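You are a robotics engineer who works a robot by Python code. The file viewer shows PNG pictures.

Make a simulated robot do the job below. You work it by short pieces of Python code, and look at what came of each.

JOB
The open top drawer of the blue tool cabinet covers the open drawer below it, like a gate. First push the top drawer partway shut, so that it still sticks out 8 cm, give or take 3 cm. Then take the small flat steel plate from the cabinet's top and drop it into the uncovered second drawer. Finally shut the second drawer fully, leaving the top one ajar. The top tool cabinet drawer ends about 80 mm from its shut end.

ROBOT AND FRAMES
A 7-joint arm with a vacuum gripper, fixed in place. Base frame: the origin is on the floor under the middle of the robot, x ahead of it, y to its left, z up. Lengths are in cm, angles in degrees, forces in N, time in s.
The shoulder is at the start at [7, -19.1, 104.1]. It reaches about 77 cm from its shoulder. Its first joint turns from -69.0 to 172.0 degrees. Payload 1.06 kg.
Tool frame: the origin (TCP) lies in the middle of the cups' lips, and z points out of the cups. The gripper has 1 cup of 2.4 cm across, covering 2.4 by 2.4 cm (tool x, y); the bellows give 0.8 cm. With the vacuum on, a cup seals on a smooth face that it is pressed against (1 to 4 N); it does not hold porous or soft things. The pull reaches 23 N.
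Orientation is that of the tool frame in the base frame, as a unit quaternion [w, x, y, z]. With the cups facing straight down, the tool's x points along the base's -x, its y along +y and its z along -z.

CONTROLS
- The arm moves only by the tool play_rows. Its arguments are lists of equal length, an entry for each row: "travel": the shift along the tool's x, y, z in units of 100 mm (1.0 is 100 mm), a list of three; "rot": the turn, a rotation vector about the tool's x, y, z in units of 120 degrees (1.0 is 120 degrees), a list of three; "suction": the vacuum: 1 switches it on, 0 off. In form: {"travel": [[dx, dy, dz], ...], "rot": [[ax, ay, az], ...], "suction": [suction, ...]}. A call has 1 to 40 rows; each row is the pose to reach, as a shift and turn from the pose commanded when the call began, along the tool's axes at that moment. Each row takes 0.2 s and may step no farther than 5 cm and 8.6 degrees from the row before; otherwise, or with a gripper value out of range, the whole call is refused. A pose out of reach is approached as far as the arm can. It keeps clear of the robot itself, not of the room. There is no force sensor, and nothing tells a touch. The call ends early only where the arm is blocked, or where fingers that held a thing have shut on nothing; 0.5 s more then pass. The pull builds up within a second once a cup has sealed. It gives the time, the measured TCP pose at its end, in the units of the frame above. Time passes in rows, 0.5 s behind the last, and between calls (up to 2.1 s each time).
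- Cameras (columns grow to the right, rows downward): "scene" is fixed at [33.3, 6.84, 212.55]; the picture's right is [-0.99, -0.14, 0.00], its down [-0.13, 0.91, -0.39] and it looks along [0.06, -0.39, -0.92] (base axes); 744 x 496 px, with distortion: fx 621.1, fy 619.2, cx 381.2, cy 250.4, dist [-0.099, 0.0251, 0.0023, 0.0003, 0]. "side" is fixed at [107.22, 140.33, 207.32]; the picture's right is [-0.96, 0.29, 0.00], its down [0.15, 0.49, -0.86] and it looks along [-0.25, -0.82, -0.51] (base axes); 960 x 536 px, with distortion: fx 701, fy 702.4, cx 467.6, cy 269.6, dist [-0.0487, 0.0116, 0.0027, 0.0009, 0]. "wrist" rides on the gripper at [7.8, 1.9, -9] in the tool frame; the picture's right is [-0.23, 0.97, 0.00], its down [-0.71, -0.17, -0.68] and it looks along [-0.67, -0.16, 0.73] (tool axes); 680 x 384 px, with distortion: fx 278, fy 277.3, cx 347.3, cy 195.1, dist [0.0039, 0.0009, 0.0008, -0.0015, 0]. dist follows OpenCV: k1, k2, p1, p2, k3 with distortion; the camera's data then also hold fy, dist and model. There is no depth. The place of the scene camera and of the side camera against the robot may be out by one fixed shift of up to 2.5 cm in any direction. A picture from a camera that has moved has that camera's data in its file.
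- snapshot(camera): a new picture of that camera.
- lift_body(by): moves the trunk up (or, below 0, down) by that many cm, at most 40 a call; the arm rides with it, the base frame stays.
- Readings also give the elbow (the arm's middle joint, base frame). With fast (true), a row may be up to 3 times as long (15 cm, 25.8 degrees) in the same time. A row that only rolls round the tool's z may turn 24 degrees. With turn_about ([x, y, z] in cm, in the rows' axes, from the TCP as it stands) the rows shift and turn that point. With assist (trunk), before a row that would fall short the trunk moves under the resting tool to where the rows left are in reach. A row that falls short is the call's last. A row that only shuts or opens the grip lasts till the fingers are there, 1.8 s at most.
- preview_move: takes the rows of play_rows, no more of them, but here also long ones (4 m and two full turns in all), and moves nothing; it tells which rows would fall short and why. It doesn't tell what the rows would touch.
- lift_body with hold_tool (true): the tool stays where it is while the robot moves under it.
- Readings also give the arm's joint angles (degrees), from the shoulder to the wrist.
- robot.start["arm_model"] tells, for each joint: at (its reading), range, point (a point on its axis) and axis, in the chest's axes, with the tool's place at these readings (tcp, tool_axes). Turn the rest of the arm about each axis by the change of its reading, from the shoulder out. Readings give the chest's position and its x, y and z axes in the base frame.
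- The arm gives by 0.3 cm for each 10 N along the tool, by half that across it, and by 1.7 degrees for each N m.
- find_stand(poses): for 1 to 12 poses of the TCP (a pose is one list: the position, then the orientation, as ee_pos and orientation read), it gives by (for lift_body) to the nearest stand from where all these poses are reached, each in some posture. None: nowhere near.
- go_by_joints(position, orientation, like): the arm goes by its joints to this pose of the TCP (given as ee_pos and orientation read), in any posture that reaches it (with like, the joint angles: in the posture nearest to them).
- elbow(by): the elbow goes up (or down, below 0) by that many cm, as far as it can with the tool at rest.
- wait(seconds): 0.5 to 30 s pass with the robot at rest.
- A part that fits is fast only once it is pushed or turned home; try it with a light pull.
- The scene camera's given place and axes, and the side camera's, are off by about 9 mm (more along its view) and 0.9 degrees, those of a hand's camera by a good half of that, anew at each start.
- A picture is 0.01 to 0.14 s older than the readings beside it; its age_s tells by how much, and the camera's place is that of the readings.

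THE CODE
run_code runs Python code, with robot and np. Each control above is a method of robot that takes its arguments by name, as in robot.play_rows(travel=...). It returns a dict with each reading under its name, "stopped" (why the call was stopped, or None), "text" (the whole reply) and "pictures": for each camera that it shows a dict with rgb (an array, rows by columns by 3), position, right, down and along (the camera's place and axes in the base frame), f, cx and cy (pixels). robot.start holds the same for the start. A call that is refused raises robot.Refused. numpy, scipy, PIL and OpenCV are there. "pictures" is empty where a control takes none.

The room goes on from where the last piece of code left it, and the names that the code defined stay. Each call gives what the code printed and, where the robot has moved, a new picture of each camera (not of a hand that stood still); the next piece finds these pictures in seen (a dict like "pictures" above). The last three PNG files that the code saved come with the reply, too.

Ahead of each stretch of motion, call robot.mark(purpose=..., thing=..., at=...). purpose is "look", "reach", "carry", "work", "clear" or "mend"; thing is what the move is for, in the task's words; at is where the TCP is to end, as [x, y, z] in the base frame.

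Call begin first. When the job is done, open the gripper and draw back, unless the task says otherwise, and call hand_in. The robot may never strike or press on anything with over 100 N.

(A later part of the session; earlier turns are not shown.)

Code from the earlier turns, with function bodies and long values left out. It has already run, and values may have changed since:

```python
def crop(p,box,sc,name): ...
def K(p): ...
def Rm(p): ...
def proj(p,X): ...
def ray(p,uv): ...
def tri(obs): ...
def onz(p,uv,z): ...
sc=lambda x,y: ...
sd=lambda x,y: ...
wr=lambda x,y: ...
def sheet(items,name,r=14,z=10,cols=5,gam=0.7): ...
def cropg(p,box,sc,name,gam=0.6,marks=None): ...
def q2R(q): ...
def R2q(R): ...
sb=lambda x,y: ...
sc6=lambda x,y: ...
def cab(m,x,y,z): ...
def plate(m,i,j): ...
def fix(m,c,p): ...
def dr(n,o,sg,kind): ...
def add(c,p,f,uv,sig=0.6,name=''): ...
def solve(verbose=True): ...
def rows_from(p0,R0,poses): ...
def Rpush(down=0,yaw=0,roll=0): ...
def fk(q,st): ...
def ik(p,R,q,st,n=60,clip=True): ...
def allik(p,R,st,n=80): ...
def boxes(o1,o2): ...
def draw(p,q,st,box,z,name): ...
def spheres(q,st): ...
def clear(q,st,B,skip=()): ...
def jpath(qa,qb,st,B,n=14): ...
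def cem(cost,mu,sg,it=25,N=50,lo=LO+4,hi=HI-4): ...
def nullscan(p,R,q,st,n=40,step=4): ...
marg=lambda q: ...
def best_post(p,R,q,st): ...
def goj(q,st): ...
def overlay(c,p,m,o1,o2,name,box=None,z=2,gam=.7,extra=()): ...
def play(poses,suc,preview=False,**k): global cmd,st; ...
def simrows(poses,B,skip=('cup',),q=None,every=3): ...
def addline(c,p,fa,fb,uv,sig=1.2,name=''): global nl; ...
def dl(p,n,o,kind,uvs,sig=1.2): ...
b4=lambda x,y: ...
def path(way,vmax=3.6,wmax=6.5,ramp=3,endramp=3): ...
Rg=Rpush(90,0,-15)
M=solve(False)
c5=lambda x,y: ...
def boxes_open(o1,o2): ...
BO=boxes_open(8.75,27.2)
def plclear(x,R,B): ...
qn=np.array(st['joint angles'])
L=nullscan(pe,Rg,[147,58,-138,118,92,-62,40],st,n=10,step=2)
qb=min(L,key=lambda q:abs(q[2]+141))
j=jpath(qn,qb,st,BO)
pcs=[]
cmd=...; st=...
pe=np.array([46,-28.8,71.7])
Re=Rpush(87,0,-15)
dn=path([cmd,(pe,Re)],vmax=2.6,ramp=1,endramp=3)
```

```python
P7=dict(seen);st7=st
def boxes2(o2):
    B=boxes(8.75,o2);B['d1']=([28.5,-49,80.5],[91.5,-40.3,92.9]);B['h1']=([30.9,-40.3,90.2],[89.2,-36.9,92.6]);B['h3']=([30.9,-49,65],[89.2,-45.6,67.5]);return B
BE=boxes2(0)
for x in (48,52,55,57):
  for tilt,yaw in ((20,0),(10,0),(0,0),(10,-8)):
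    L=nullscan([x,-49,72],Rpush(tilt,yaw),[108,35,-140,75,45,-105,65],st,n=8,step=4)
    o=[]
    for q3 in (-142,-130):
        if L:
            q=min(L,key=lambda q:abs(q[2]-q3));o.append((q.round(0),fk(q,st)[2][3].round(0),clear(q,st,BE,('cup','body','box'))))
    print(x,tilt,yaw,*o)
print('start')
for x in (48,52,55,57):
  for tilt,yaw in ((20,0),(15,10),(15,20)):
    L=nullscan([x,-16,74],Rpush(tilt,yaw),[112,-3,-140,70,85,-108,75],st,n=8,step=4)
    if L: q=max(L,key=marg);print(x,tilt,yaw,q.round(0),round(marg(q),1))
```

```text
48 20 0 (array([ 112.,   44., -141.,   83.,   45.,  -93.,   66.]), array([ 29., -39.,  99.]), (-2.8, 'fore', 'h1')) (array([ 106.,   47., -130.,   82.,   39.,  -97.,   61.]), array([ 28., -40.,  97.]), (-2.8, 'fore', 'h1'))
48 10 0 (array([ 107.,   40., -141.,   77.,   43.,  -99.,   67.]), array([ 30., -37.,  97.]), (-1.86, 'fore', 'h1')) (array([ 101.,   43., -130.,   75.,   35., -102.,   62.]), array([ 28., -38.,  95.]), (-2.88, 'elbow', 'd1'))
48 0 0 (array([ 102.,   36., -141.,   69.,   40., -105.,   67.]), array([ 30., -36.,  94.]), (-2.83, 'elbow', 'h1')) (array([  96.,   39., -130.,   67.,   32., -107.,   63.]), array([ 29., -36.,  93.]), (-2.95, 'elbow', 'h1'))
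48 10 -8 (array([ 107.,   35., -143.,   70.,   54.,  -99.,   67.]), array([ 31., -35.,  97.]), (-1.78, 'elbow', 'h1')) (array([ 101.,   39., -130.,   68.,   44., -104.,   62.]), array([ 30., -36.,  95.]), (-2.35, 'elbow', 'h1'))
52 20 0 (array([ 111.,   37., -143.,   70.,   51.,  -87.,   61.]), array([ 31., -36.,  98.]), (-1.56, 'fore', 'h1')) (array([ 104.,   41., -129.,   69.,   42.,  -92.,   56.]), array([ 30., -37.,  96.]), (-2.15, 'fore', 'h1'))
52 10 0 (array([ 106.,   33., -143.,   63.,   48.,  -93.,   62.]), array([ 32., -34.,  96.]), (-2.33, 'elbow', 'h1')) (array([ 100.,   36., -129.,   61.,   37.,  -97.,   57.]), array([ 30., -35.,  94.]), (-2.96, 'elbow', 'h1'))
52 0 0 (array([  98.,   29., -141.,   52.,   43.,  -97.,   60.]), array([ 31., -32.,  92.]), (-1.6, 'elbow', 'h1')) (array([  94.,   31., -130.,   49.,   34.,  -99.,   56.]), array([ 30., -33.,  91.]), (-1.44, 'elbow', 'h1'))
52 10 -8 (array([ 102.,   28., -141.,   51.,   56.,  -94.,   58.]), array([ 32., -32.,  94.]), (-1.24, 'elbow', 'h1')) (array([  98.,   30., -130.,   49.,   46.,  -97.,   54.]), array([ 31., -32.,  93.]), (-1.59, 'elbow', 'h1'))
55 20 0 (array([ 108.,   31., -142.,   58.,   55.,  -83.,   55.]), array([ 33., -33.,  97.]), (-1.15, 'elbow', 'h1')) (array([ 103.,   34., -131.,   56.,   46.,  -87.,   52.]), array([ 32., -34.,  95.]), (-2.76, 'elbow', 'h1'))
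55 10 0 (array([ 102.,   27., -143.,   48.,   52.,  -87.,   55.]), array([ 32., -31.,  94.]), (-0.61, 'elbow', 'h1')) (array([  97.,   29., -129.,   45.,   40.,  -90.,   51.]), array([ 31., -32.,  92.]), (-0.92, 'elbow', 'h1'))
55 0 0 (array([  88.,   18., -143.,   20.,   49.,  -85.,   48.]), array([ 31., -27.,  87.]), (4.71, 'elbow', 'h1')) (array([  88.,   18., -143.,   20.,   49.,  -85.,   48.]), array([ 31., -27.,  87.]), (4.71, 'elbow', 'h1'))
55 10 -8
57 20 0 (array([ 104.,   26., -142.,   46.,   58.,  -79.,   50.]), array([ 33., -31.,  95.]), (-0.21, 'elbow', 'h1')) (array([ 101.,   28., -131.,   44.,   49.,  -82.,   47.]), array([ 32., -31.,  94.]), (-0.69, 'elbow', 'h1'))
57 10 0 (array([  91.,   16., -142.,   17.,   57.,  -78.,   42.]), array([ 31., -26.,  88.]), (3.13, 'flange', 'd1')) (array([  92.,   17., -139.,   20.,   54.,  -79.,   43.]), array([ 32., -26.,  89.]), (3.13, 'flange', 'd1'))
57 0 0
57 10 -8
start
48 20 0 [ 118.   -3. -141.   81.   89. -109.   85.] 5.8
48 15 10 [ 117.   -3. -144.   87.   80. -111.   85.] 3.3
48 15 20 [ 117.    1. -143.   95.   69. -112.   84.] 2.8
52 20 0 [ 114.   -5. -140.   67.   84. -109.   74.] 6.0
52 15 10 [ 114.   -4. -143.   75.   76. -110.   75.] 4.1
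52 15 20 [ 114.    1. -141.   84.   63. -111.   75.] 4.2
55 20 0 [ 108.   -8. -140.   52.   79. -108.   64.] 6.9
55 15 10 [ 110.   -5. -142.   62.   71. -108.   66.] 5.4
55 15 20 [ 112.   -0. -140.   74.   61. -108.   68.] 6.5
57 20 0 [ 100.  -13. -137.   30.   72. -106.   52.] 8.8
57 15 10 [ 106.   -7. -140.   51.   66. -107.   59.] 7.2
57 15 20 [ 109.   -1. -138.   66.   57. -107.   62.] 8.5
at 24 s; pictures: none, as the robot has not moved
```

```python
BS=boxes2(27.2)
for x in (46,50,53):
  for tilt,yaw in ((0,0),(0,10),(10,0),(10,10)):
    L=nullscan([x,-15,73],Rpush(tilt,yaw),[55,-18,-5,45,-95,-105,18],st,n=30,step=4)
    if L: q=max(L,key=marg);print(x,tilt,yaw,q.round(0),round(marg(q),1),'q3 range',L[0][2].round(),L[-1][2].round(),fk(q,st)[2][3].round())
  L=nullscan([x,-49,73],Rpush(0,0),[55,5,0,55,-80,-80,13],st,n=12,step=12)
  print('  end',[(round(q[2]),)+clear(q,st,BE,('cup','body','box','flange','cam')) for q in L[::2]])
qn=np.array(st['joint angles'])
def plan2(v,det=False):
    pa=v[:3];Ra=Rpush(v[3],v[4],v[5]);pb=np.array([v[6],v[7],v[8]]);Rb=Rpush(v[9],v[10],v[11])
    qa=qn
    for t in (.33,.66,1):
        qa,ok=ik(cmd[0]+(pa-cmd[0])*t,Rpush(87+(v[3]-87)*t,v[4]*t,-15+(v[5]+15)*t),qa,st,n=15)
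    if not ok: return 500
    qb,ok=ik(pb,Rb,[58,-15,-15,50,-80,-107,15],st,n=15)
    if not ok: return 400
    j=jpath(qa,qb,st,BS,10)
    top=np.array([47,-27,84.]);e=np.array([v[6],-19,73])
    ang=lambda A,B:np.degrees(np.arccos(np.clip((np.trace(A.T@B)-1)/2,-1,1)))
    Rs=[cmd[1]]+[fk(qa+(qb-qa)*t,st)[1] for t in np.linspace(0,1,6)]+[Rpush(0,0,v[11])]
    a=sum(ang(A,B) for A,B in zip(Rs,Rs[1:]))
    c=np.linalg.norm(pa-top)+j['len']+np.linalg.norm(pb-e)+.1*a+10*max(0,3.2-j['clear'][0])+10*max(0,j['sink']-2.5)+10*max(0,j['dev']-14)+max(0,5-marg(qa))+2*max(0,5-marg(qb))
    return (qa,qb,j,a) if det else c
lo=np.array([44,-28,80,20,-10,-40,46,-16,72,0,-5,-40.]);hi=np.array([58,-10,90,87,30,20,52,-10,80,25,25,20.])
c,v=cem(plan2,[51,-17,85,45,8,-10,50,-14,74,10,10,-10],[2,3,2,12,6,6,1.5,1,2,6,6,6],it=30,N=50,lo=lo,hi=hi)
qa,qb,j,a=plan2(v,True);print(c,v,qa,qb,j,a)
for t in np.linspace(0,1,9): q=qa+(qb-qa)*t;x,R,P,_=fk(q,st);print('    ',x,R[:,2],R[:,0],P[3],clear(q,st,BS),clear(q,st,BS,('cup','body','box','flange','cam')))
```

```text
46 0 0 [  56.  -21.  -10.   38.  -96. -113.   24.] 1.7 q3 range -15.0 -7.0 [21. -8. 81.]
46 0 10 [  49.  -15.  -23.   50.  -91. -108.   18.] 7.0 q3 range -36.0 -8.0 [ 19. -10.  78.]
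46 10 0 [  54.  -20.  -17.   48.  -84. -113.   19.] 2.5 q3 range -22.0 -9.0 [21. -8. 80.]
46 10 10 [  48.  -15.  -26.   58.  -81. -108.   13.] 7.4 q3 range -38.0 -11.0 [ 18. -10.  78.]
  end [(-92, -0.87, 'elbow', 'd1'), (-76, -0.19, 'upper', 'table'), (-59, -2.43, 'upper', 'table'), (-43, -3.0, 'upper', 'table'), (-28, -2.34, 'upper', 'table'), (-12, 0.25, 'upper', 'table'), (3, 2.06, 'elbow', 'leg'), (18, 4.52, 'elbow', 'leg'), (33, 7.06, 'wrist', 'd1'), (47, 7.08, 'wrist', 'd1'), (61, 7.11, 'wrist', 'd1'), (75, 7.16, 'wrist', 'd1')]
50 0 0 [  72.  -22.  -13.   12.  -82. -114.   36.] 1.4 q3 range -24.0 1.0 [27. -7. 86.]
50 0 10 [  59.  -16.  -26.   35.  -82. -109.   24.] 6.5 q3 range -44.0 -2.0 [ 23. -10.  81.]
50 10 0 [  65.  -20.  -17.   30.  -76. -112.   26.] 2.8 q3 range -27.0 -6.0 [25. -8. 83.]
50 10 10 [  57.  -15.  -26.   45.  -75. -107.   18.] 7.6 q3 range -44.0 -8.0 [ 22. -10.  80.]
  end [(-97, -1.44, 'elbow', 'h1'), (-81, 0.56, 'elbow', 'h1'), (-64, 0.39, 'upper', 'table'), (-48, -0.31, 'upper', 'table'), (-31, 0.05, 'upper', 'table'), (-15, 1.57, 'upper', 'table'), (1, 3.55, 'upper', 'table'), (17, 5.66, 'upper', 'table'), (33, 7.08, 'wrist', 'd1'), (48, 7.1, 'wrist', 'd1'), (63, 7.13, 'wrist', 'd1'), (77, 7.17, 'wrist', 'd1')]
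53 0 10 [  71.  -17.  -40.   17.  -62. -109.   33.] 6.2 q3 range -72.0 5.0 [27. -9. 85.]
53 10 10 [  66.  -15.  -33.   33.  -64. -107.   24.] 7.9 q3 range -58.0 -6.0 [ 26. -10.  83.]
  end [(-101, 0.19, 'elbow', 'h1'), (-85, 1.32, 'elbow', 'h1'), (-68, 2.76, 'elbow', 'h1'), (-51, 3.02, 'upper', 'table'), (-35, 3.55, 'upper', 'table'), (-18, 4.37, 'upper', 'table'), (-1, 5.32, 'upper', 'table'), (15, 6.42, 'upper', 'table'), (32, 7.12, 'wrist', 'd1'), (48, 7.13, 'wrist', 'd1'), (64, 7.15, 'wrist', 'd1')]
48.78459715606012 [ 58.   -14.32  80.18  30.4   -9.97 -28.6   52.   -16.    73.14   3.86   7.64 -33.32] [ 108.66  -15.45 -134.43   24.12   85.11 -109.26   19.85] [  64.87  -17.67  -19.25   28.33  -81.47 -106.04   -7.6 ] {'dev': 6.85, 'sink': 0.0, 'len': 17.25, 'clear': (3.71, 'cup', 'h2', 0.0)} 113.14547751332712
     [ 57.98 -14.32  80.19] [-0.15 -0.85 -0.51] [-0.91 -0.09  0.41] [34.44 -9.15 96.88] (3.71, 'cup', 'h2') (12.25, 'elbow', 'h2')
     [ 58.25 -11.99  78.21] [-0.03 -0.87 -0.5 ] [-0.88 -0.21  0.43] [33.59 -8.59 94.89] (6.03, 'cup', 'h2') (10.8, 'elbow', 'h2')
     [ 58.37 -10.08  76.84] [ 0.07 -0.87 -0.49] [-0.85 -0.31  0.42] [32.67 -8.18 93.05] (7.95, 'cup', 'h2') (9.79, 'elbow', 'h2')
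     [58.32 -8.92 75.99] [ 0.15 -0.87 -0.47] [-0.83 -0.37  0.41] [31.71 -7.94 91.31] (9.1, 'elbow', 'h2') (9.1, 'elbow', 'h2')
     [58.01 -8.74 75.49] [ 0.21 -0.87 -0.44] [-0.83 -0.39  0.4 ] [30.7  -7.87 89.63] (8.67, 'elbow', 'h2') (8.67, 'elbow', 'h2')
     [57.32 -9.59 75.11] [ 0.22 -0.89 -0.39] [-0.83 -0.38  0.4 ] [29.6  -7.98 87.94] (8.18, 'elbow', 'h2') (8.18, 'elbow', 'h2')
     [ 56.13 -11.31  74.66] [ 0.21 -0.93 -0.31] [-0.84 -0.34  0.42] [28.37 -8.23 86.23] (6.37, 'elbow', 'h2') (6.37, 'elbow', 'h2')
     [ 54.35 -13.58  74.02] [ 0.18 -0.96 -0.2 ] [-0.84 -0.26  0.47] [26.95 -8.61 84.49] (4.9, 'elbow', 'h2') (4.9, 'elbow', 'h2')
     [ 52.   -16.    73.14] [ 0.13 -0.99 -0.07] [-0.82 -0.15  0.55] [25.28 -9.09 82.73] (4.28, 'elbow', 'h2') (4.28, 'elbow', 'h2')
at 24 s; pictures: none, as the robot has not moved
```

```python
lo=np.array([48,-24,80,20,-3,-15.01,52.99,-16,73,0,0,-15.01]);hi=np.array([56,-10,90,87,30,-15,53,-12,76,15,15,-15.])
c,v=cem(plan2,[54,-16,82,35,3,-15,53,-15,74,8,8,-15],[2,2,2,8,4,.01,.01,1,1,4,4,.01],it=15,N=50,lo=lo,hi=hi)
qa,qb,j,a=plan2(v,True);print(c,v,qa,qb,j,a)
pa=np.array([55.5,-15.3,82]);Ra=Rpush(33,0,-15)
out=path([cmd,([46.6,-28.6,78],Rpush(85,0,-15)),([48,-27,83.2],Rpush(74,0,-15)),([51.5,-21,84.6],Rpush(54,0,-15)),(pa,Ra)],vmax=3.2,ramp=2,endramp=2)
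qa=simrows(out,BO,skip=(),every=1);print(play(out,0,preview=True))
pb=np.array([53,-15.5,73.2]);Rb=Rpush(6,9,-15)
for q in nullscan(pb,Rb,qb,st,n=30,step=8): print(q.round(0),jpath(qa,q,st,BS,20))
print('others')
for q in allik(pb,Rb,st,100): print(q.round(0),jpath(qa,q,st,BS,20))
```

```text
56.55864103241813 [ 56.   -10.    80.    20.    -3.   -15.    52.99 -15.79  73.41   0.     9.93 -15.01] [ 106.9   -20.25 -139.75   29.41   81.93 -114.25   36.38] [  67.66  -17.84  -20.04   21.53  -83.14 -105.22   13.75] {'dev': 5.01, 'sink': 0.0, 'len': 17.3, 'clear': (4.24, 'elbow', 'h2', 1.0)} 121.2419643147663
0 [ 46.  -28.8  72.7] True [ 124.   58. -123.  112.   78.  -65.   42.] [ 25. -43. 104.] (1.67, 'box', 'd2f')
1 [ 46.2 -28.8  74.7] True [ 127.   58. -122.  114.   80.  -67.   42.] [ 25. -44. 105.] (1.9, 'box', 'd2f')
2 [ 46.6 -28.6  77.7] True [ 130.   58. -121.  115.   83.  -72.   42.] [ 25. -44. 106.] (3.38, 'box', 'd2f')
3 [ 47.1 -28.2  80.6] True [ 134.   57. -120.  116.   84.  -78.   44.] [ 25. -43. 108.] (3.75, 'cup', 'd2f')
4 [ 47.8 -27.3  82.9] True [ 136.   52. -119.  115.   85.  -84.   47.] [ 27. -41. 109.] (3.93, 'cup', 'd2f')
5 [ 48.7 -25.9  83.7] True [ 137.   46. -120.  113.   85.  -88.   50.] [ 29. -39. 110.] (3.64, 'cup', 'd2f')
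6 [ 49.8 -24.   84.3] True [ 136.   39. -120.  110.   85.  -92.   53.] [ 31. -36. 110.] (3.49, 'cup', 'd2f')
7 [ 50.9 -22.   84.6] True [ 136.   32. -121.  105.   86.  -96.   55.] [ 33. -33. 110.] (3.71, 'cup', 'd2f')
8 [ 52.  -20.2  84.5] True [ 134.   25. -122.  100.   86.  -99.   56.] [ 35. -30. 110.] (3.93, 'cup', 'h2')
9 [ 53.1 -18.5  84.1] True [ 132.   18. -123.   93.   86. -103.   56.] [ 36. -26. 109.] (3.44, 'cup', 'h2')
10 [ 54.3 -16.9  83.2] True [ 129.   10. -126.   84.   86. -105.   55.] [ 37. -22. 108.] (3.11, 'cup', 'h2')
11 [ 55.1 -15.8  82.4] True [ 126.    6. -127.   78.   85. -107.   54.] [ 37. -20. 106.] (3.21, 'cup', 'h2')
12 [ 55.5 -15.3  82. ] True [ 125.    3. -128.   74.   84. -108.   52.] [ 37. -18. 105.] (3.38, 'cup', 'h2')
every row is in reach
[  71.  -10.  -55.   31.  -42. -114.   14.] {'dev': 9.15, 'sink': 0.0, 'len': 23.4, 'clear': (2.56, 'elbow', 'h2', 1.0)}
[  70.  -11.  -50.   30.  -47. -112.   13.] {'dev': 9.86, 'sink': 0.0, 'len': 25.15, 'clear': (2.8, 'elbow', 'h2', 1.0)}
[  69.  -13.  -45.   29.  -53. -111.   13.] {'dev': 10.58, 'sink': 0.0, 'len': 27.01, 'clear': (3.06, 'elbow', 'h2', 1.0)}
[  68.  -14.  -40.   28.  -59. -110.   12.] {'dev': 11.33, 'sink': 0.0, 'len': 28.97, 'clear': (3.34, 'elbow', 'h2', 1.0)}
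[  68.  -15.  -34.   28.  -64. -108.   12.] {'dev': 12.09, 'sink': 0.0, 'len': 31.04, 'clear': (3.38, 'cup', 'h2', 0.0)}
[  67.  -16.  -29.   27.  -70. -107.   11.] {'dev': 12.87, 'sink': 0.0, 'len': 33.21, 'clear': (3.38, 'cup', 'h2', 0.0)}
[  67.  -17.  -24.   27.  -75. -105.   11.] {'dev': 13.66, 'sink': 0.0, 'len': 35.45, 'clear': (3.38, 'cup', 'h2', 0.0)}
[  66.  -19.  -18.   27.  -81. -104.   11.] {'dev': 14.46, 'sink': 0.0, 'len': 37.78, 'clear': (3.35, 'cup', 'h2', 0.9)}
[  66.  -20.  -13.   27.  -86. -103.   11.] {'dev': 15.28, 'sink': 0.0, 'len': 40.18, 'clear': (3.17, 'cup', 'h2', 0.9)}
[  66.  -21.   -7.   27.  -92. -101.   11.] {'dev': 16.11, 'sink': 0.0, 'len': 42.65, 'clear': (2.98, 'cup', 'h2', 0.9)}
[  66.  -22.   -2.   27.  -97. -100.   11.] {'dev': 16.96, 'sink': 0.0, 'len': 45.2, 'clear': (2.79, 'cup', 'h2', 0.9)}
others
[  66.  -23.    1.   27. -100.  -99.   11.] {'dev': 17.35, 'sink': 0.0, 'len': 46.37, 'clear': (2.7, 'cup', 'h2', 0.9)}
[  66.  -19.  -17.   27.  -83. -104.   11.] {'dev': 14.71, 'sink': 0.0, 'len': 38.47, 'clear': (3.3, 'cup', 'h2', 0.9)}
[  69.  -12.  -45.   29.  -52. -111.   13.] {'dev': 10.51, 'sink': 0.0, 'len': 26.82, 'clear': (3.04, 'elbow', 'h2', 1.0)}
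[ 105.   -9. -146.   58.   72. -114.   53.] {'dev': 0.94, 'sink': 0.0, 'len': 9.41, 'clear': (1.85, 'cup', 'h2', 0.45)}
[ 61. -22.  -8.  58.  81.  99. 163.] {'dev': 45.69, 'sink': 0.0, 'len': 125.11, 'clear': (3.38, 'cup', 'h2', 0.0)}
[ 66. -10. -31.  58. 105. 113. 164.] {'dev': 41.05, 'sink': 1.13, 'len': 112.0, 'clear': (1.21, 'elbow', 'h2', 0.95)}
[ 102.  -11. -129.   30. -134.  113. -156.] {'dev': 34.63, 'sink': 10.4, 'len': 96.54, 'clear': (3.38, 'cup', 'h2', 0.0)}
[ 104.  -15. -147.   28. -115.  108. -154.] {'dev': 33.04, 'sink': 11.26, 'len': 92.93, 'clear': (3.38, 'cup', 'h2', 0.0)}
at 24 s; pictures: scene, wrist, side
```

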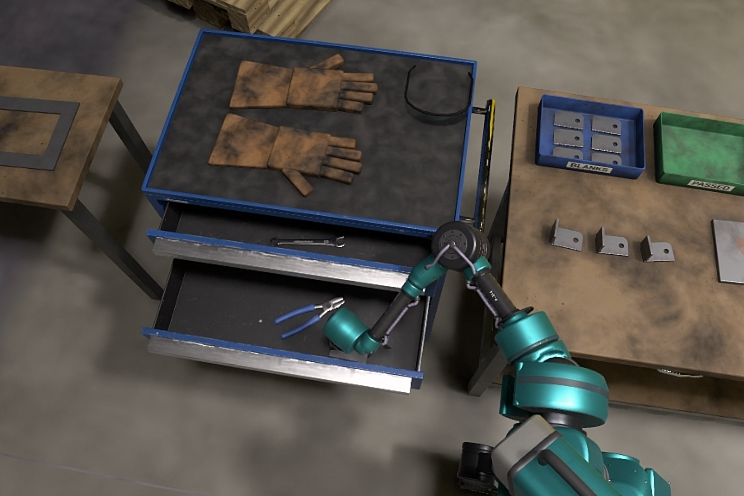

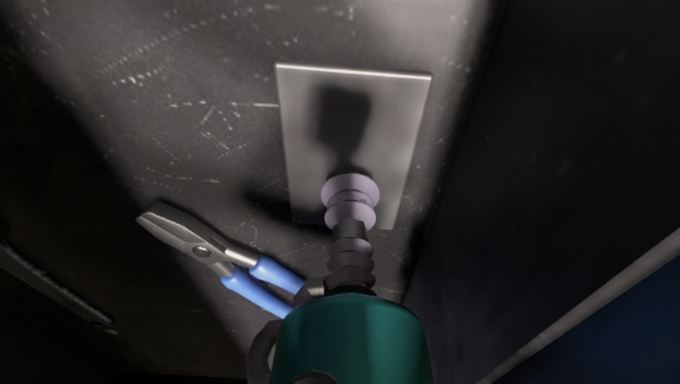

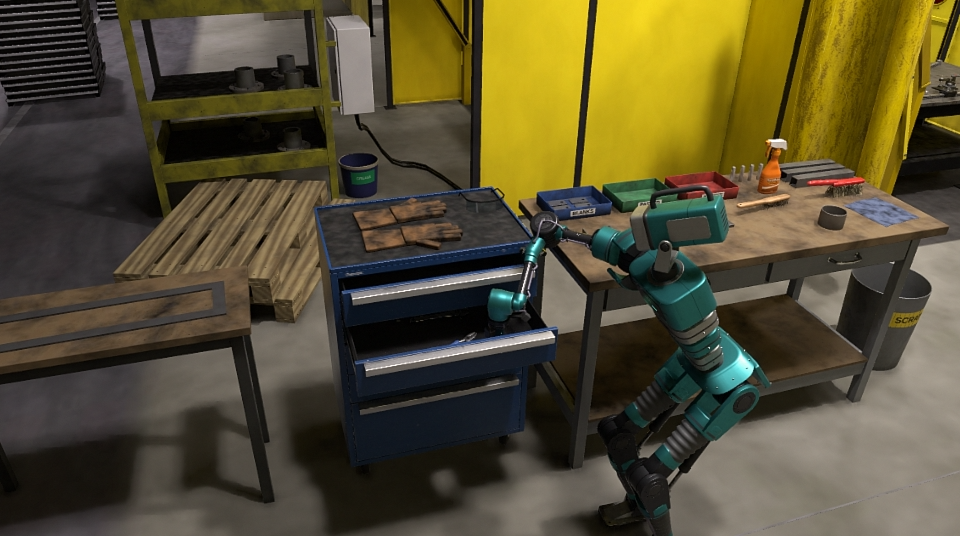

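```python
pa=np.array([56.3,-13.8,79.5]);Ra=Rpush(26,-2,-15)
out=path([cmd,([46.6,-28.7,78],Rpush(85,0,-15)),([48,-27,83.2],Rpush(74,0,-15)),([51.5,-21,84.6],Rpush(54,0,-15)),([54.5,-15.6,82.8],Rpush(36,-1,-15)),(pa,Ra)],vmax=3.2,wmax=6,ramp=2,endramp=2)
qa=simrows(out,BO,skip=(),every=2);t=play(out,0,preview=True);print(t)
pb=np.array([53,-15.2,73.2]);Rb=Rpush(4,9,-15)
if t.startswith('every'):
    robot.mark(purpose='reach',thing='second drawer',at=pb.tolist())
    play(out,0)
    qa=np.array(st['joint angles'])
    for q in nullscan(pb,Rb,qb,st,n=30,step=12): print(q.round(0),jpath(qa,q,st,BS,20))
```

```text
0 [ 46.  -28.8  72.7] True [ 124.   58. -123.  112.   78.  -65.   42.] [ 25. -43. 104.] (1.67, 'box', 'd2f')
2 [ 46.5 -28.7  77.6] True [ 130.   59. -121.  115.   83.  -72.   42.] [ 25. -44. 106.] (3.42, 'box', 'd2f')
4 [ 47.7 -27.4  82.7] True [ 136.   53. -119.  115.   85.  -83.   47.] [ 27. -42. 109.] (3.94, 'cup', 'd2f')
6 [ 49.5 -24.6  84.2] True [ 137.   41. -120.  111.   85.  -91.   52.] [ 31. -37. 110.] (3.48, 'cup', 'd2f')
8 [ 51.5 -20.9  84.6] True [ 135.   28. -121.  102.   86.  -98.   56.] [ 34. -31. 110.] (3.91, 'cup', 'd2f')
10 [ 53.4 -17.4  83.8] True [ 131.   14. -124.   90.   87. -104.   57.] [ 37. -24. 109.] (3.42, 'cup', 'h2')
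12 [ 55.3 -14.7  81.7] True [ 123.    1. -129.   71.   85. -109.   53.] [ 37. -17. 104.] (3.75, 'cup', 'h2')
14 [ 56.3 -13.8  79.5] True [ 116.   -7. -133.   55.   83. -110.   48.] [ 36. -14. 101.] (4.25, 'cup', 'h2')
every row is in reach
time_s: 27.7
ee_pos: [56.27, -13.82, 79.4]
orientation: [-0.081, -0.094, 0.843, -0.523]
joint angles: [116.3, -6.1, -131.7, 55.8, 82.3, -111.4, 47.7]
elbow: [36.3, -13.97, 100.33]
joints allow a turn about the tool's z of: [120.0, -220.0]
trunk travel left (down, up): [-34.0, 15.3]
chest position: [5.23, 0.07, 105.5]
chest axes: [[0.8627, -0.0001, -0.5057], [0.0, 1.0, -0.0001], [0.5057, 0.0001, 0.8627]]
[  72.  -11.  -59.   28.  -39. -114.   15.] {'dev': 5.98, 'sink': 0.0, 'len': 16.36, 'clear': (3.03, 'elbow', 'h2', 1.0)}
[  70.  -12.  -51.   27.  -48. -112.   14.] {'dev': 6.78, 'sink': 0.0, 'len': 18.31, 'clear': (3.34, 'elbow', 'h2', 1.0)}
[  69.  -14.  -43.   26.  -56. -111.   14.] {'dev': 7.64, 'sink': 0.0, 'len': 20.48, 'clear': (3.65, 'elbow', 'h2', 1.0)}
[  69.  -16.  -35.   25.  -65. -109.   13.] {'dev': 8.53, 'sink': 0.0, 'len': 22.85, 'clear': (3.98, 'elbow', 'h2', 1.0)}
[  68.  -17.  -27.   24.  -73. -107.   13.] {'dev': 9.44, 'sink': 0.0, 'len': 25.37, 'clear': (4.28, 'cup', 'h2', 0.0)}
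[  68.  -19.  -19.   24.  -81. -105.   12.] {'dev': 10.39, 'sink': 0.0, 'len': 28.05, 'clear': (4.23, 'cup', 'h2', 0.9)}
[  67.  -21.  -10.   24.  -90. -103.   12.] {'dev': 11.38, 'sink': 0.0, 'len': 30.86, 'clear': (4.0, 'cup', 'h2', 0.9)}
[  67.  -22.   -2.   24.  -98. -101.   12.] {'dev': 12.4, 'sink': 0.0, 'len': 33.81, 'clear': (3.75, 'cup', 'h2', 0.9)}
at 28 s; pictures: scene, wrist, side
```

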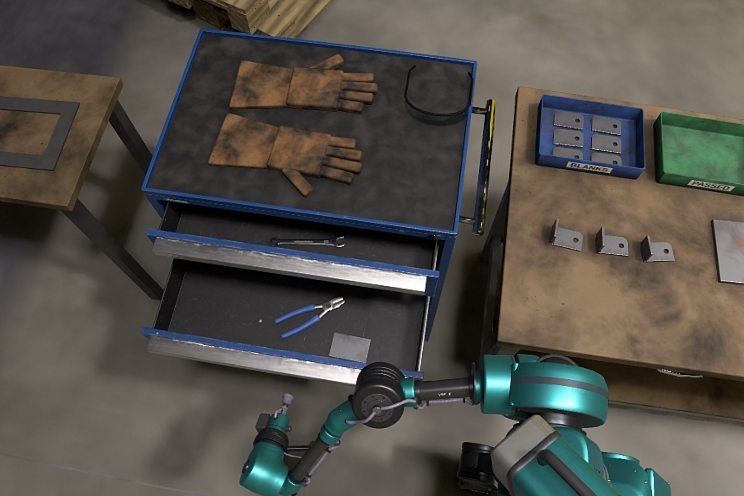

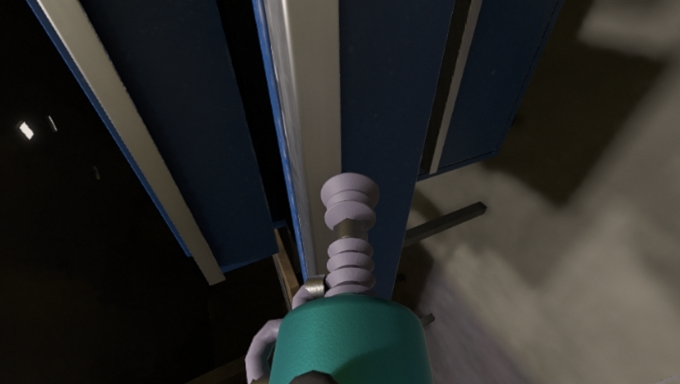

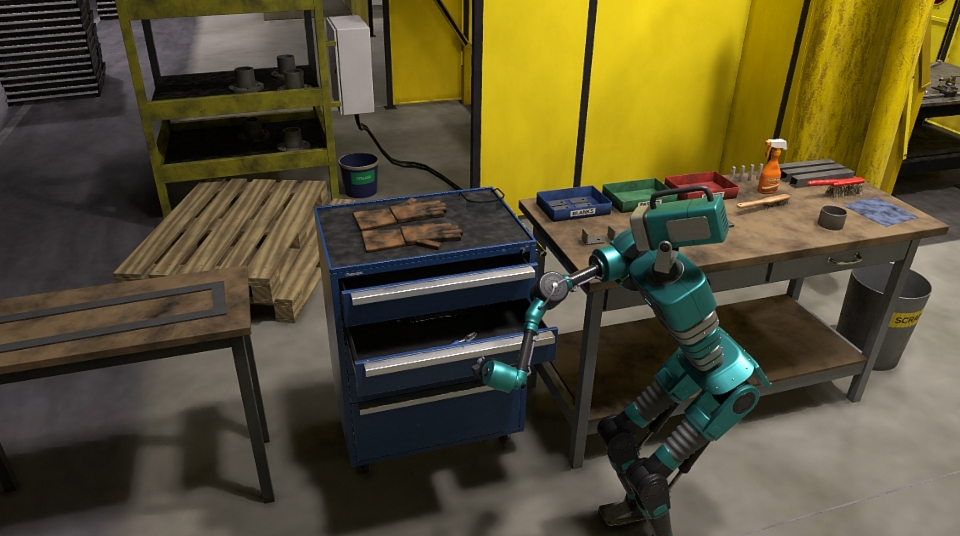

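```python
P8=dict(seen);st8=st
qb=min(nullscan(pb,Rb,qb,st,n=30,step=3),key=lambda q:abs(q[2]+33))
robot.mark(purpose='reach',thing='second drawer',at=pb.tolist())
st=robot.go_by_joints(position=pb.tolist(),orientation=[float(v) for v in R2q(Rb)],like=qb.tolist());print(st['text'])
cmd=(pb,Rb)
ys=[-16.5,-18.5,-20.2,-21.3,-22.1,-23,-24.3,-26,-28,-30,-32,-34,-36,-38,-40,-42,-43.8,-45.3,-46.5,-47.4,-48.1,-48.6,-49.0,-49.3]
def ori(y):
    f=np.clip((y+32)/(32-15.2),0,1);return Rpush(4*f,9*f,-15)
push2=[(np.array([53,y,73.2]),ori(y)) for y in ys]
q=np.array(st['joint angles'])
for p,R in push2:
    q,ok=ik(p,R,q,st);B=boxes2(np.clip(p[1]+49,0,27.2))
    print(p,ok,q.round(0),fk(q,st)[2][3].round(0),clear(q,st,B,('cup','body','box','flange','cam')),clear(q,st,B,('cup','body','box','elbow','upper','fore')))
print(play(push2,0,preview=True))
```

```text
time_s: 31.0
ee_pos: [53.0, -15.21, 73.1]
orientation: [-0.038, -0.152, 0.717, -0.679]
joint angles: [69.1, -15.9, -34.6, 24.2, -64.5, -108.6, 13.2]
elbow: [26.69, -9.05, 83.6]
trunk travel left (down, up): [-34.0, 15.3]
chest position: [5.09, 0.06, 105.45]
chest axes: [[0.8621, 0.0, -0.5068], [0.0, 1.0, 0.0], [0.5068, 0.0, 0.8621]]
[ 53.  -16.5  73.2] True [  68.  -14.  -35.   26.  -65. -108.   12.] [ 26. -10.  83.] (3.18, 'elbow', 'h2') (9.07, 'cam', 'h2')
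[ 53.  -18.5  73.2] True [  67.  -11.  -34.   29.  -65. -108.   11.] [ 26. -12.  83.] (1.93, 'elbow', 'h2') (7.41, 'cam', 'h2')
[ 53.  -20.2  73.2] True [  67.   -9.  -34.   31.  -65. -108.   10.] [ 26. -13.  82.] (1.04, 'elbow', 'h2') (6.05, 'cam', 'h2')
[ 53.  -21.3  73.2] True [  67.   -8.  -33.   32.  -65. -108.   10.] [ 26. -13.  82.] (0.53, 'elbow', 'h2') (5.21, 'cam', 'h2')
[ 53.  -22.1  73.2] True [  66.   -7.  -33.   32.  -65. -107.   10.] [ 26. -14.  82.] (0.39, 'elbow', 'h2') (4.87, 'cam', 'h2')
[ 53.  -23.   73.2] True [  66.   -6.  -33.   33.  -65. -107.    9.] [ 26. -14.  82.] (0.6, 'elbow', 'h2') (4.96, 'cam', 'h2')
[ 53.  -24.3  73.2] True [  66.   -5.  -32.   34.  -65. -107.    9.] [ 26. -15.  82.] (0.95, 'elbow', 'h2') (5.09, 'cam', 'h2')
[ 53.  -26.   73.2] True [  66.   -3.  -32.   34.  -64. -106.    9.] [ 26. -16.  81.] (1.49, 'elbow', 'h2') (5.27, 'cam', 'h2')
[ 53.  -28.   73.2] True [  66.   -1.  -31.   34.  -64. -105.    9.] [ 26. -17.  81.] (2.22, 'elbow', 'h2') (5.48, 'cam', 'h2')
[ 53.  -30.   73.2] True [  66.    1.  -30.   34.  -64. -105.    9.] [ 27. -18.  81.] (3.04, 'elbow', 'h2') (5.67, 'cam', 'h2')
[ 53.  -32.   73.2] True [  67.    2.  -30.   33.  -63. -103.   10.] [ 27. -19.  82.] (3.96, 'elbow', 'h2') (5.75, 'flange', 'h2')
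[ 53.  -34.   73.2] True [  66.    5.  -29.   34.  -63. -102.    9.] [ 27. -20.  81.] (4.76, 'elbow', 'h2') (5.75, 'flange', 'h2')
[ 53.  -36.   73.2] True [  66.    7.  -29.   34.  -62. -100.    9.] [ 26. -21.  81.] (5.63, 'elbow', 'h2') (5.75, 'flange', 'h2')
[ 53.  -38.   73.2] True [ 66.   9. -28.  35. -62. -98.   9.] [ 26. -22.  81.] (5.87, 'upper', 'table') (5.75, 'flange', 'h2')
[ 53.  -40.   73.2] True [ 66.  11. -28.  34. -61. -96.   9.] [ 26. -23.  82.] (5.25, 'upper', 'table') (5.75, 'flange', 'h2')
[ 53.  -42.   73.2] True [ 66.  12. -27.  33. -61. -94.  10.] [ 26. -24.  82.] (4.71, 'upper', 'table') (5.75, 'flange', 'h2')
[ 53.  -43.8  73.2] True [ 67.  14. -27.  32. -60. -92.  10.] [ 26. -25.  82.] (4.31, 'upper', 'table') (5.75, 'flange', 'h2')
[ 53.  -45.3  73.2] True [ 67.  15. -27.  31. -60. -90.  11.] [ 26. -26.  82.] (4.04, 'upper', 'table') (5.75, 'flange', 'h2')
[ 53.  -46.5  73.2] True [ 68.  16. -27.  30. -59. -89.  12.] [ 27. -26.  83.] (3.88, 'upper', 'table') (5.32, 'flange', 'd1')
[ 53.  -47.4  73.2] True [ 68.  16. -27.  28. -59. -87.  12.] [ 27. -26.  83.] (3.78, 'upper', 'table') (4.79, 'flange', 'd1')
[ 53.  -48.1  73.2] True [ 69.  17. -27.  27. -59. -87.  13.] [ 27. -27.  83.] (3.74, 'upper', 'table') (4.42, 'flange', 'd1')
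[ 53.  -48.6  73.2] True [ 69.  17. -27.  26. -59. -86.  13.] [ 27. -27.  83.] (3.73, 'upper', 'table') (4.18, 'flange', 'd1')
[ 53.  -49.   73.2] True [ 69.  17. -27.  26. -59. -85.  13.] [ 27. -27.  83.] (3.73, 'upper', 'table') (4.01, 'flange', 'd1')
[ 53.  -49.3  73.2] True [ 69.  18. -27.  25. -59. -85.  14.] [ 27. -27.  83.] (3.73, 'upper', 'table') (3.89, 'flange', 'd1')
every row is in reach
at 31 s; pictures: scene, wrist, side
```

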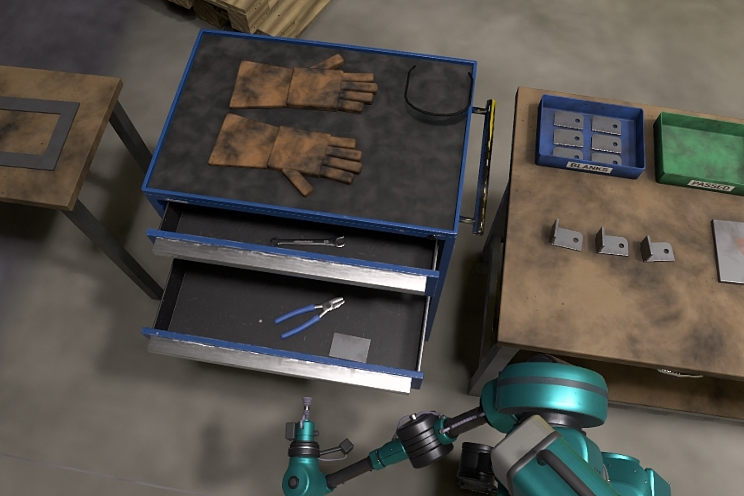

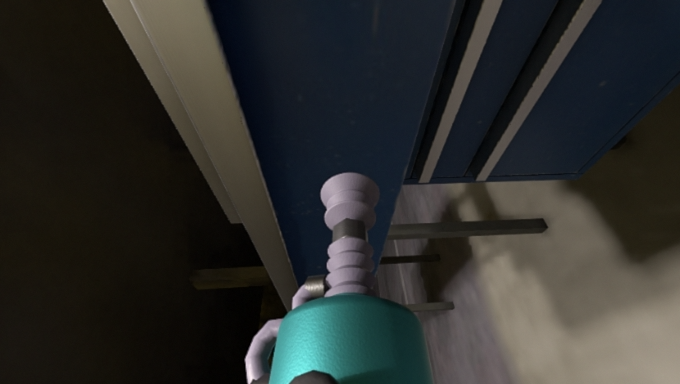

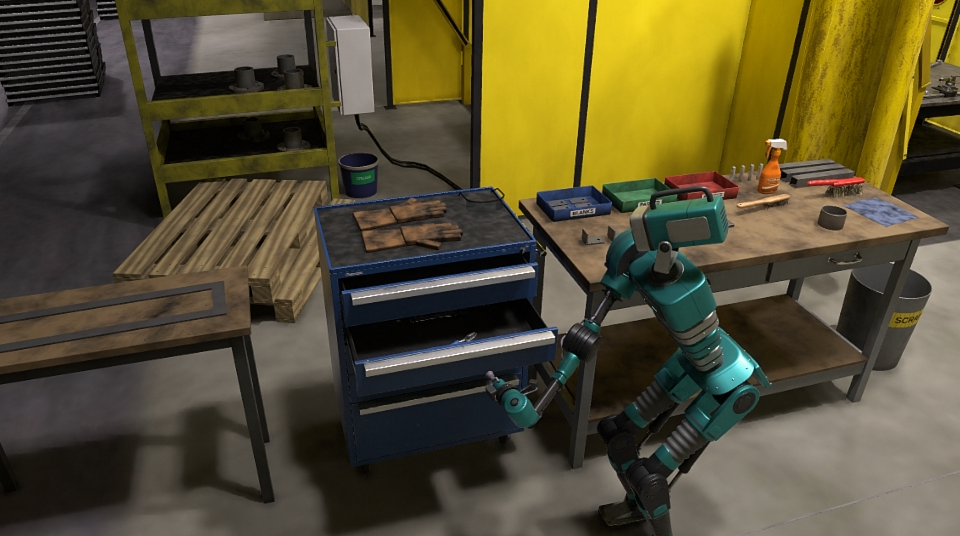

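```python
P9=dict(seen);st9=st
draw(fix(M,'scene',P9['scene']),st['joint angles'],st,(340,340,520,496),6,'a.png')
def mk(x,z,yawc,tiltc,ys=ys):
    o=[]
    for y in ys:
        f=np.clip((-15.2-y)/6.,0,1);g=np.clip((-25-y)/15.,0,1)
        o.append((np.array([53+(x-53)*f,y,73.2+(z-73.2)*f]),Rpush((4+(tiltc-4)*f)*(1-g),(9+(yawc-9)*f)*(1-g),-15)))
    return o
for x,z,yawc,tiltc in [(53,73.2,0,0),(53,73.8,0,4),(52.5,73.8,0,0),(52,73.5,0,0),(52,73.5,-2,3),(51.5,73.5,-3,0),(53,73.8,-3,8)]:
    q=np.array(st['joint angles']);w=(99,);m4=99;mm=99
    for p,R in mk(x,z,yawc,tiltc):
        q,ok=ik(p,R,q,st);B=boxes2(np.clip(p[1]+49.3,0,27.2));c=clear(q,st,B,('cup','body','box','flange','cam'))
        if c[0]<w[0]:w=c+(p[1],q.round(0))
        m4=min(m4,q[3]);mm=min(mm,marg(q) if ok else -1)
    print(x,z,yawc,tiltc,w,round(m4),round(mm,1),'end',c)
```

```text
53 73.2 0 0 (1.92, 'elbow', 'h2', np.float64(-24.3), array([  71.,   -8.,  -32.,   22.,  -63., -109.,   15.])) 12 5.7 end (3.72, 'upper', 'table')
53 73.8 0 4 (0.97, 'elbow', 'h2', np.float64(-22.1), array([  71.,   -9.,  -31.,   27.,  -62., -110.,   12.])) 25 4.7 end (3.37, 'upper', 'table')
52.5 73.8 0 0 (1.0, 'elbow', 'h2', np.float64(-23.0), array([  70.,   -8.,  -32.,   26.,  -64., -111.,   12.])) 22 3.6 end (2.74, 'upper', 'table')
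52 73.5 0 0 (0.73, 'elbow', 'h2', np.float64(-22.1), array([  69.,   -9.,  -32.,   26.,  -64., -112.,   13.])) 24 3.0 end (2.32, 'upper', 'table')
52 73.5 -2 3 (0.95, 'elbow', 'h2', np.float64(-22.1), array([  70.,  -10.,  -30.,   26.,  -63., -112.,   13.])) 24 2.6 end (2.33, 'upper', 'table')
51.5 73.5 -3 0 (1.19, 'elbow', 'h2', np.float64(-23.0), array([  70.,   -9.,  -31.,   25.,  -63., -113.,   14.])) 21 1.3 end (1.77, 'upper', 'table')
53 73.8 -3 8 (1.44, 'elbow', 'h2', np.float64(-23.0), array([  71.,   -9.,  -28.,   28.,  -60., -110.,   11.])) 24 4.1 end (3.37, 'upper', 'table')
at 31 s; pictures: a.png
```

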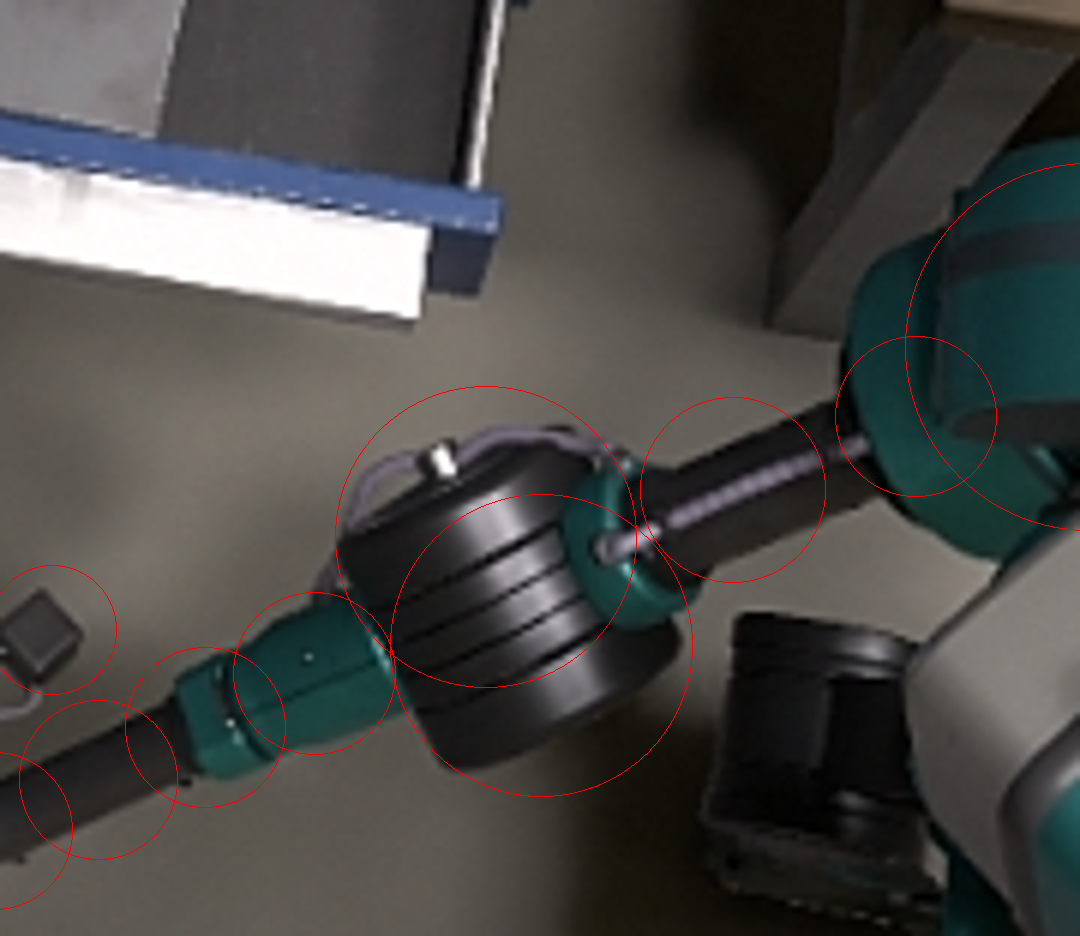

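```python
ys=[-16.5,-18.4,-20.1,-21.3,-22.1,-23,-24.3,-26,-28,-30,-32,-34,-36,-38,-40,-42,-43.8,-45.4,-46.7,-47.7,-48.5,-49.1,-49.55,-49.9,-50.15]
def ori(y):
    f=np.clip((y+22.1)/(22.1-15.2),0,1);return Rpush(4*f,9*f,-15)
push2=[(np.array([53,y,73.2+.1*min(1,i/3)]),ori(y)) for i,y in enumerate(ys)]
q=np.array(st['joint angles']);cl=[]
for p,R in push2:
    q,ok=ik(p,R,q,st);cl.append((round(q[3]),clear(q,st,boxes2(np.clip(p[1]+49.8,0,27.2)),('cup','body','box'))[0]))
print(cl)
t=play(push2,0,preview=True);print(t)
if t.startswith('every') and min(c[1] for c in cl)>1:
    robot.mark(purpose='work',thing='second drawer',at=[53,-50.15,73.3])
    play(push2,0)
```

```text
[(23, 3.59), (22, 2.92), (20, 2.47), (18, 2.29), (16, 2.28), (19, 1.64), (23, 1.46), (26, 1.55), (29, 1.93), (31, 2.51), (33, 3.21), (34, 3.99), (35, 4.85), (35, 5.0), (35, 5.0), (34, 4.65), (33, 4.24), (31, 3.96), (30, 3.79), (28, 3.71), (27, 3.65), (26, 3.65), (25, 3.66), (24, 3.59), (24, 3.51)]
every row is in reach
time_s: 36.2
ee_pos: [53.0, -49.82, 73.3]
orientation: [-0.092, -0.094, 0.701, -0.701]
joint angles: [69.3, 18.3, -27.2, 25.4, -58.1, -84.3, 13.4]
elbow: [27.32, -27.38, 83.49]
joints allow a turn about the tool's z of: [160.0, -180.0]
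trunk travel left (down, up): [-34.0, 15.3]
chest position: [5.11, 0.03, 105.51]
chest axes: [[0.8623, -0.0004, -0.5064], [0.0, 1.0, -0.0007], [0.5064, 0.0006, 0.8623]]
at 36 s; pictures: scene, wrist, side
```

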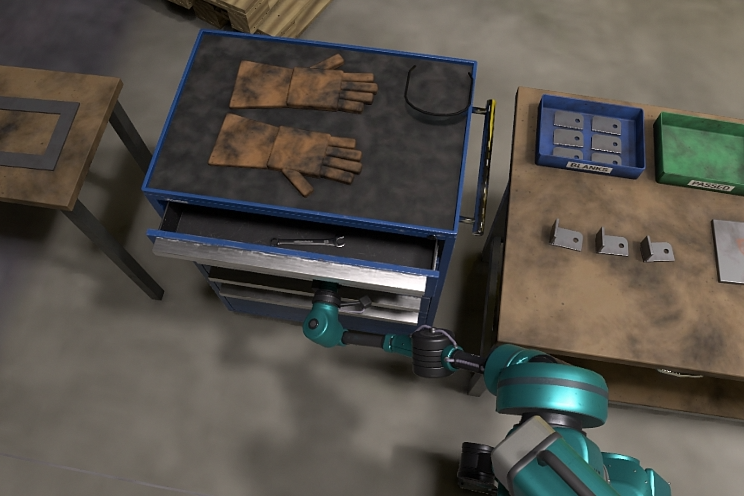

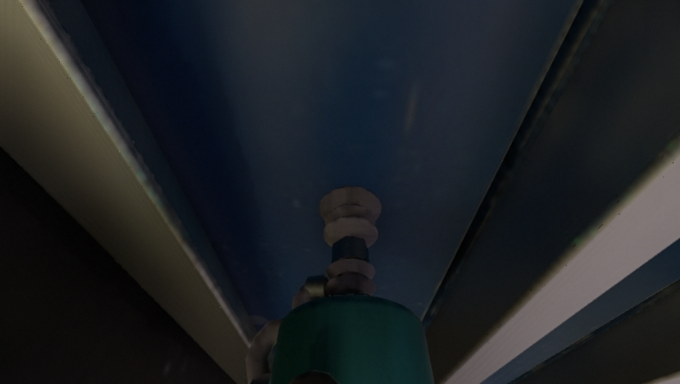

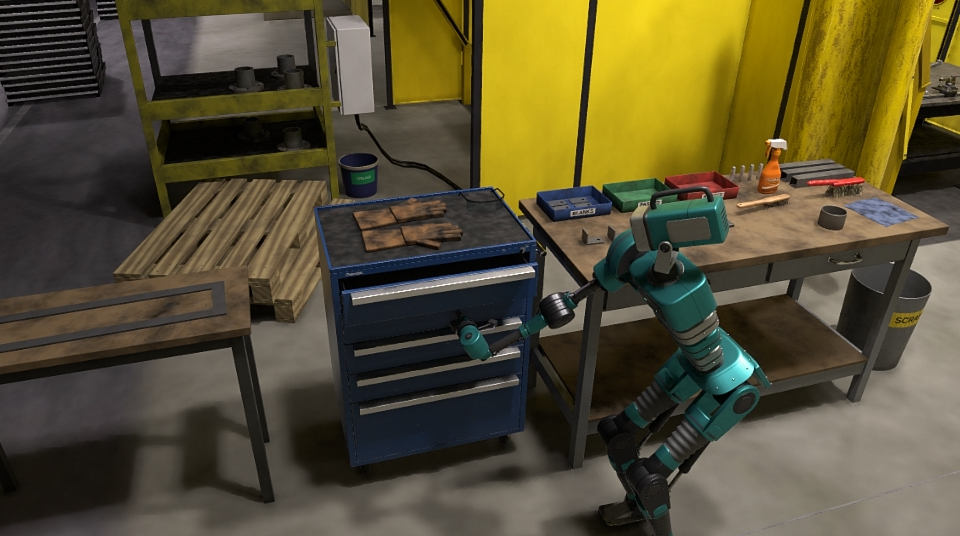

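```python
P10=dict(seen);st10=st
robot.mark(purpose='work',thing='second drawer',at=[53,-50.55,73.3])
play([([53,-50.38,73.3],cmd[1]),([53,-50.55,73.3],cmd[1])],0)
cropg(P10['wrist'],(0,0,680,384),2,'a.png',gam=.45)
```

```text
time_s: 36.8
ee_pos: [53.01, -49.84, 73.3]
orientation: [0.091, 0.095, -0.701, 0.701]
joint angles: [69.1, 18.4, -27.1, 25.7, -58.1, -84.1, 13.4]
elbow: [26.89, -27.32, 83.53]
joints allow a turn about the tool's z of: [150.0, -180.0]
trunk travel left (down, up): [-34.0, 15.3]
chest position: [5.1, 0.07, 105.51]
chest axes: [[0.8623, -0.0005, -0.5064], [0.0, 1.0, -0.0011], [0.5064, 0.001, 0.8623]]
at 37 s; pictures: scene, wrist, side, a.png
```

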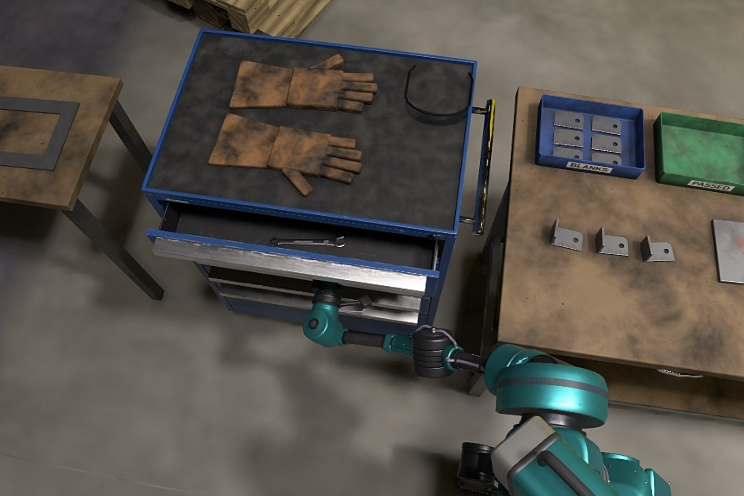

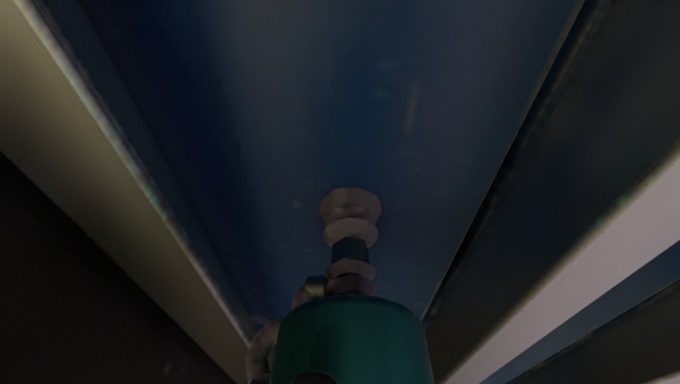

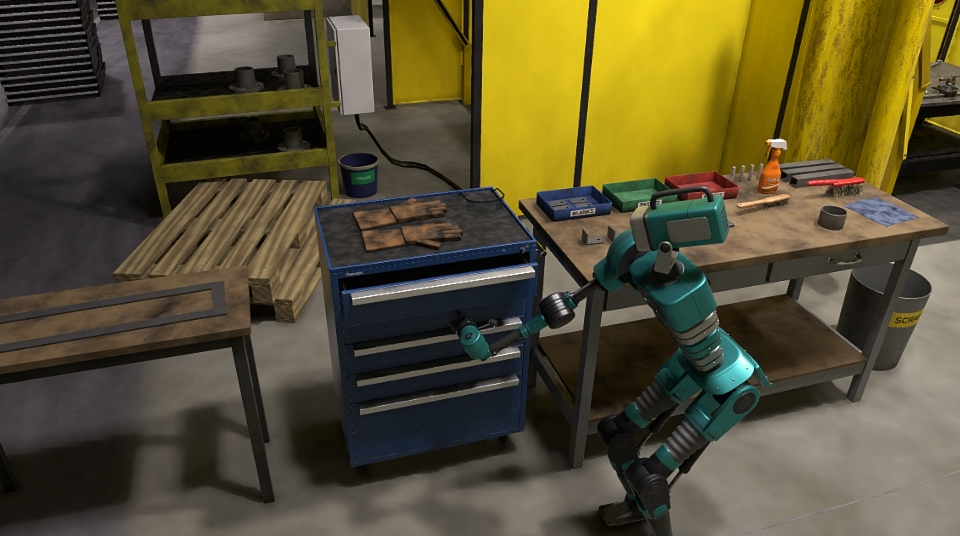

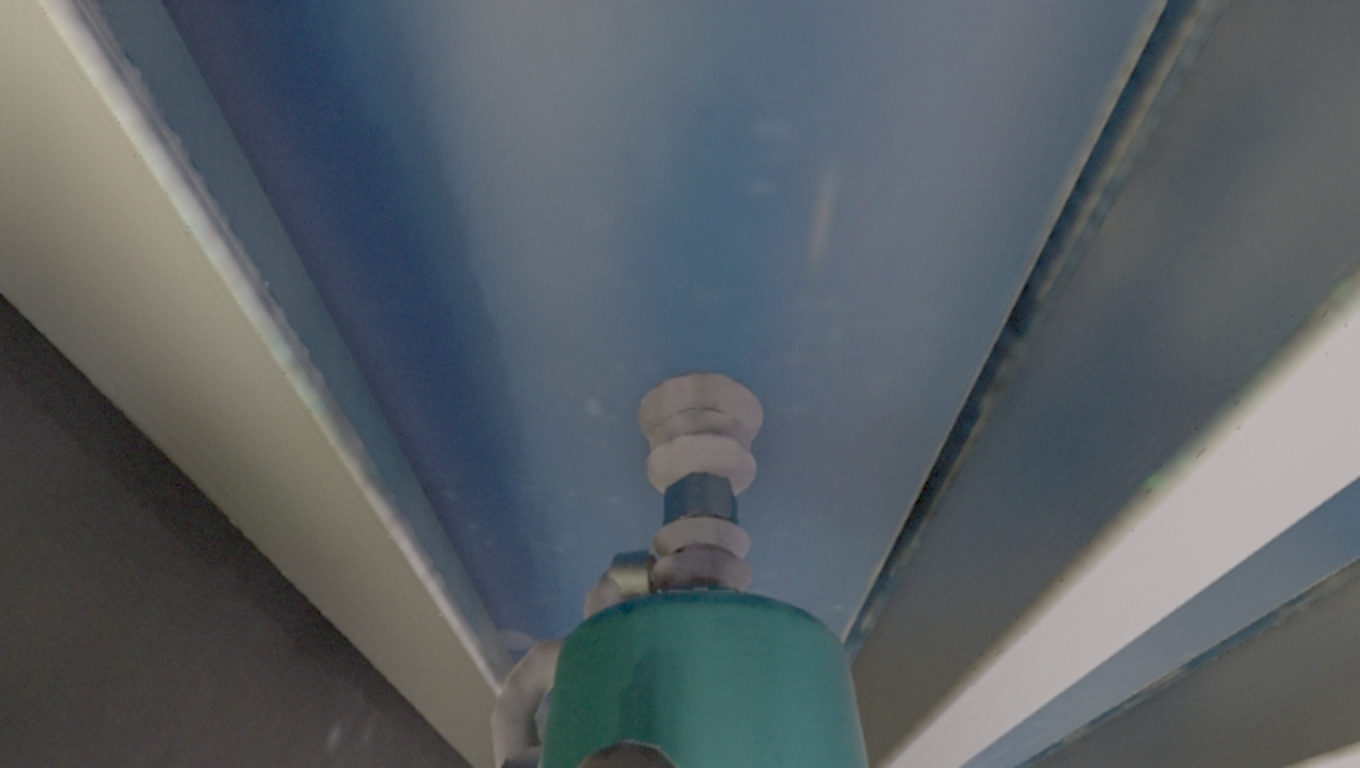

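```python
back=[([53,y,73.3],cmd[1]) for y in (-49.8,-48.5,-46.3,-43.3,-40,-37,-34.5,-32.8,-32)]
simrows(back,BE,skip=('cup','body','box'))
robot.mark(purpose='clear',thing='second drawer',at=[53,-32,73.3])
play(back,0);
```

```text
0 [ 53.  -49.8  73.3] True [ 70.  18. -27.  24. -58. -84.  14.] [ 27. -27.  84.] (3.62, 'flange', 'd1')
3 [ 53.  -43.3  73.3] True [ 66.  13. -27.  33. -60. -93.  10.] [ 26. -25.  82.] (4.37, 'upper', 'table')
6 [ 53.  -34.5  73.3] True [  66.    5.  -29.   34.  -62. -101.    9.] [ 26. -20.  82.] (7.09, 'upper', 'table')
8 [ 53.  -32.   73.3] True [  67.    3.  -30.   33.  -63. -104.   10.] [ 27. -19.  82.] (8.11, 'upper', 'table')
time_s: 39.1
ee_pos: [52.95, -32.02, 73.3]
orientation: [0.093, 0.093, -0.701, 0.701]
joint angles: [66.5, 2.6, -30.1, 33.7, -62.9, -103.9, 9.2]
elbow: [26.74, -19.18, 81.76]
joints allow a turn about the tool's z of: [160.0, -180.0]
trunk travel left (down, up): [-34.0, 15.3]
chest position: [5.19, 0.02, 105.58]
chest axes: [[0.8621, 0.0001, -0.5067], [0.0, 1.0, 0.0001], [0.5067, 0.0, 0.8621]]
at 39 s; pictures: scene, wrist, side
```

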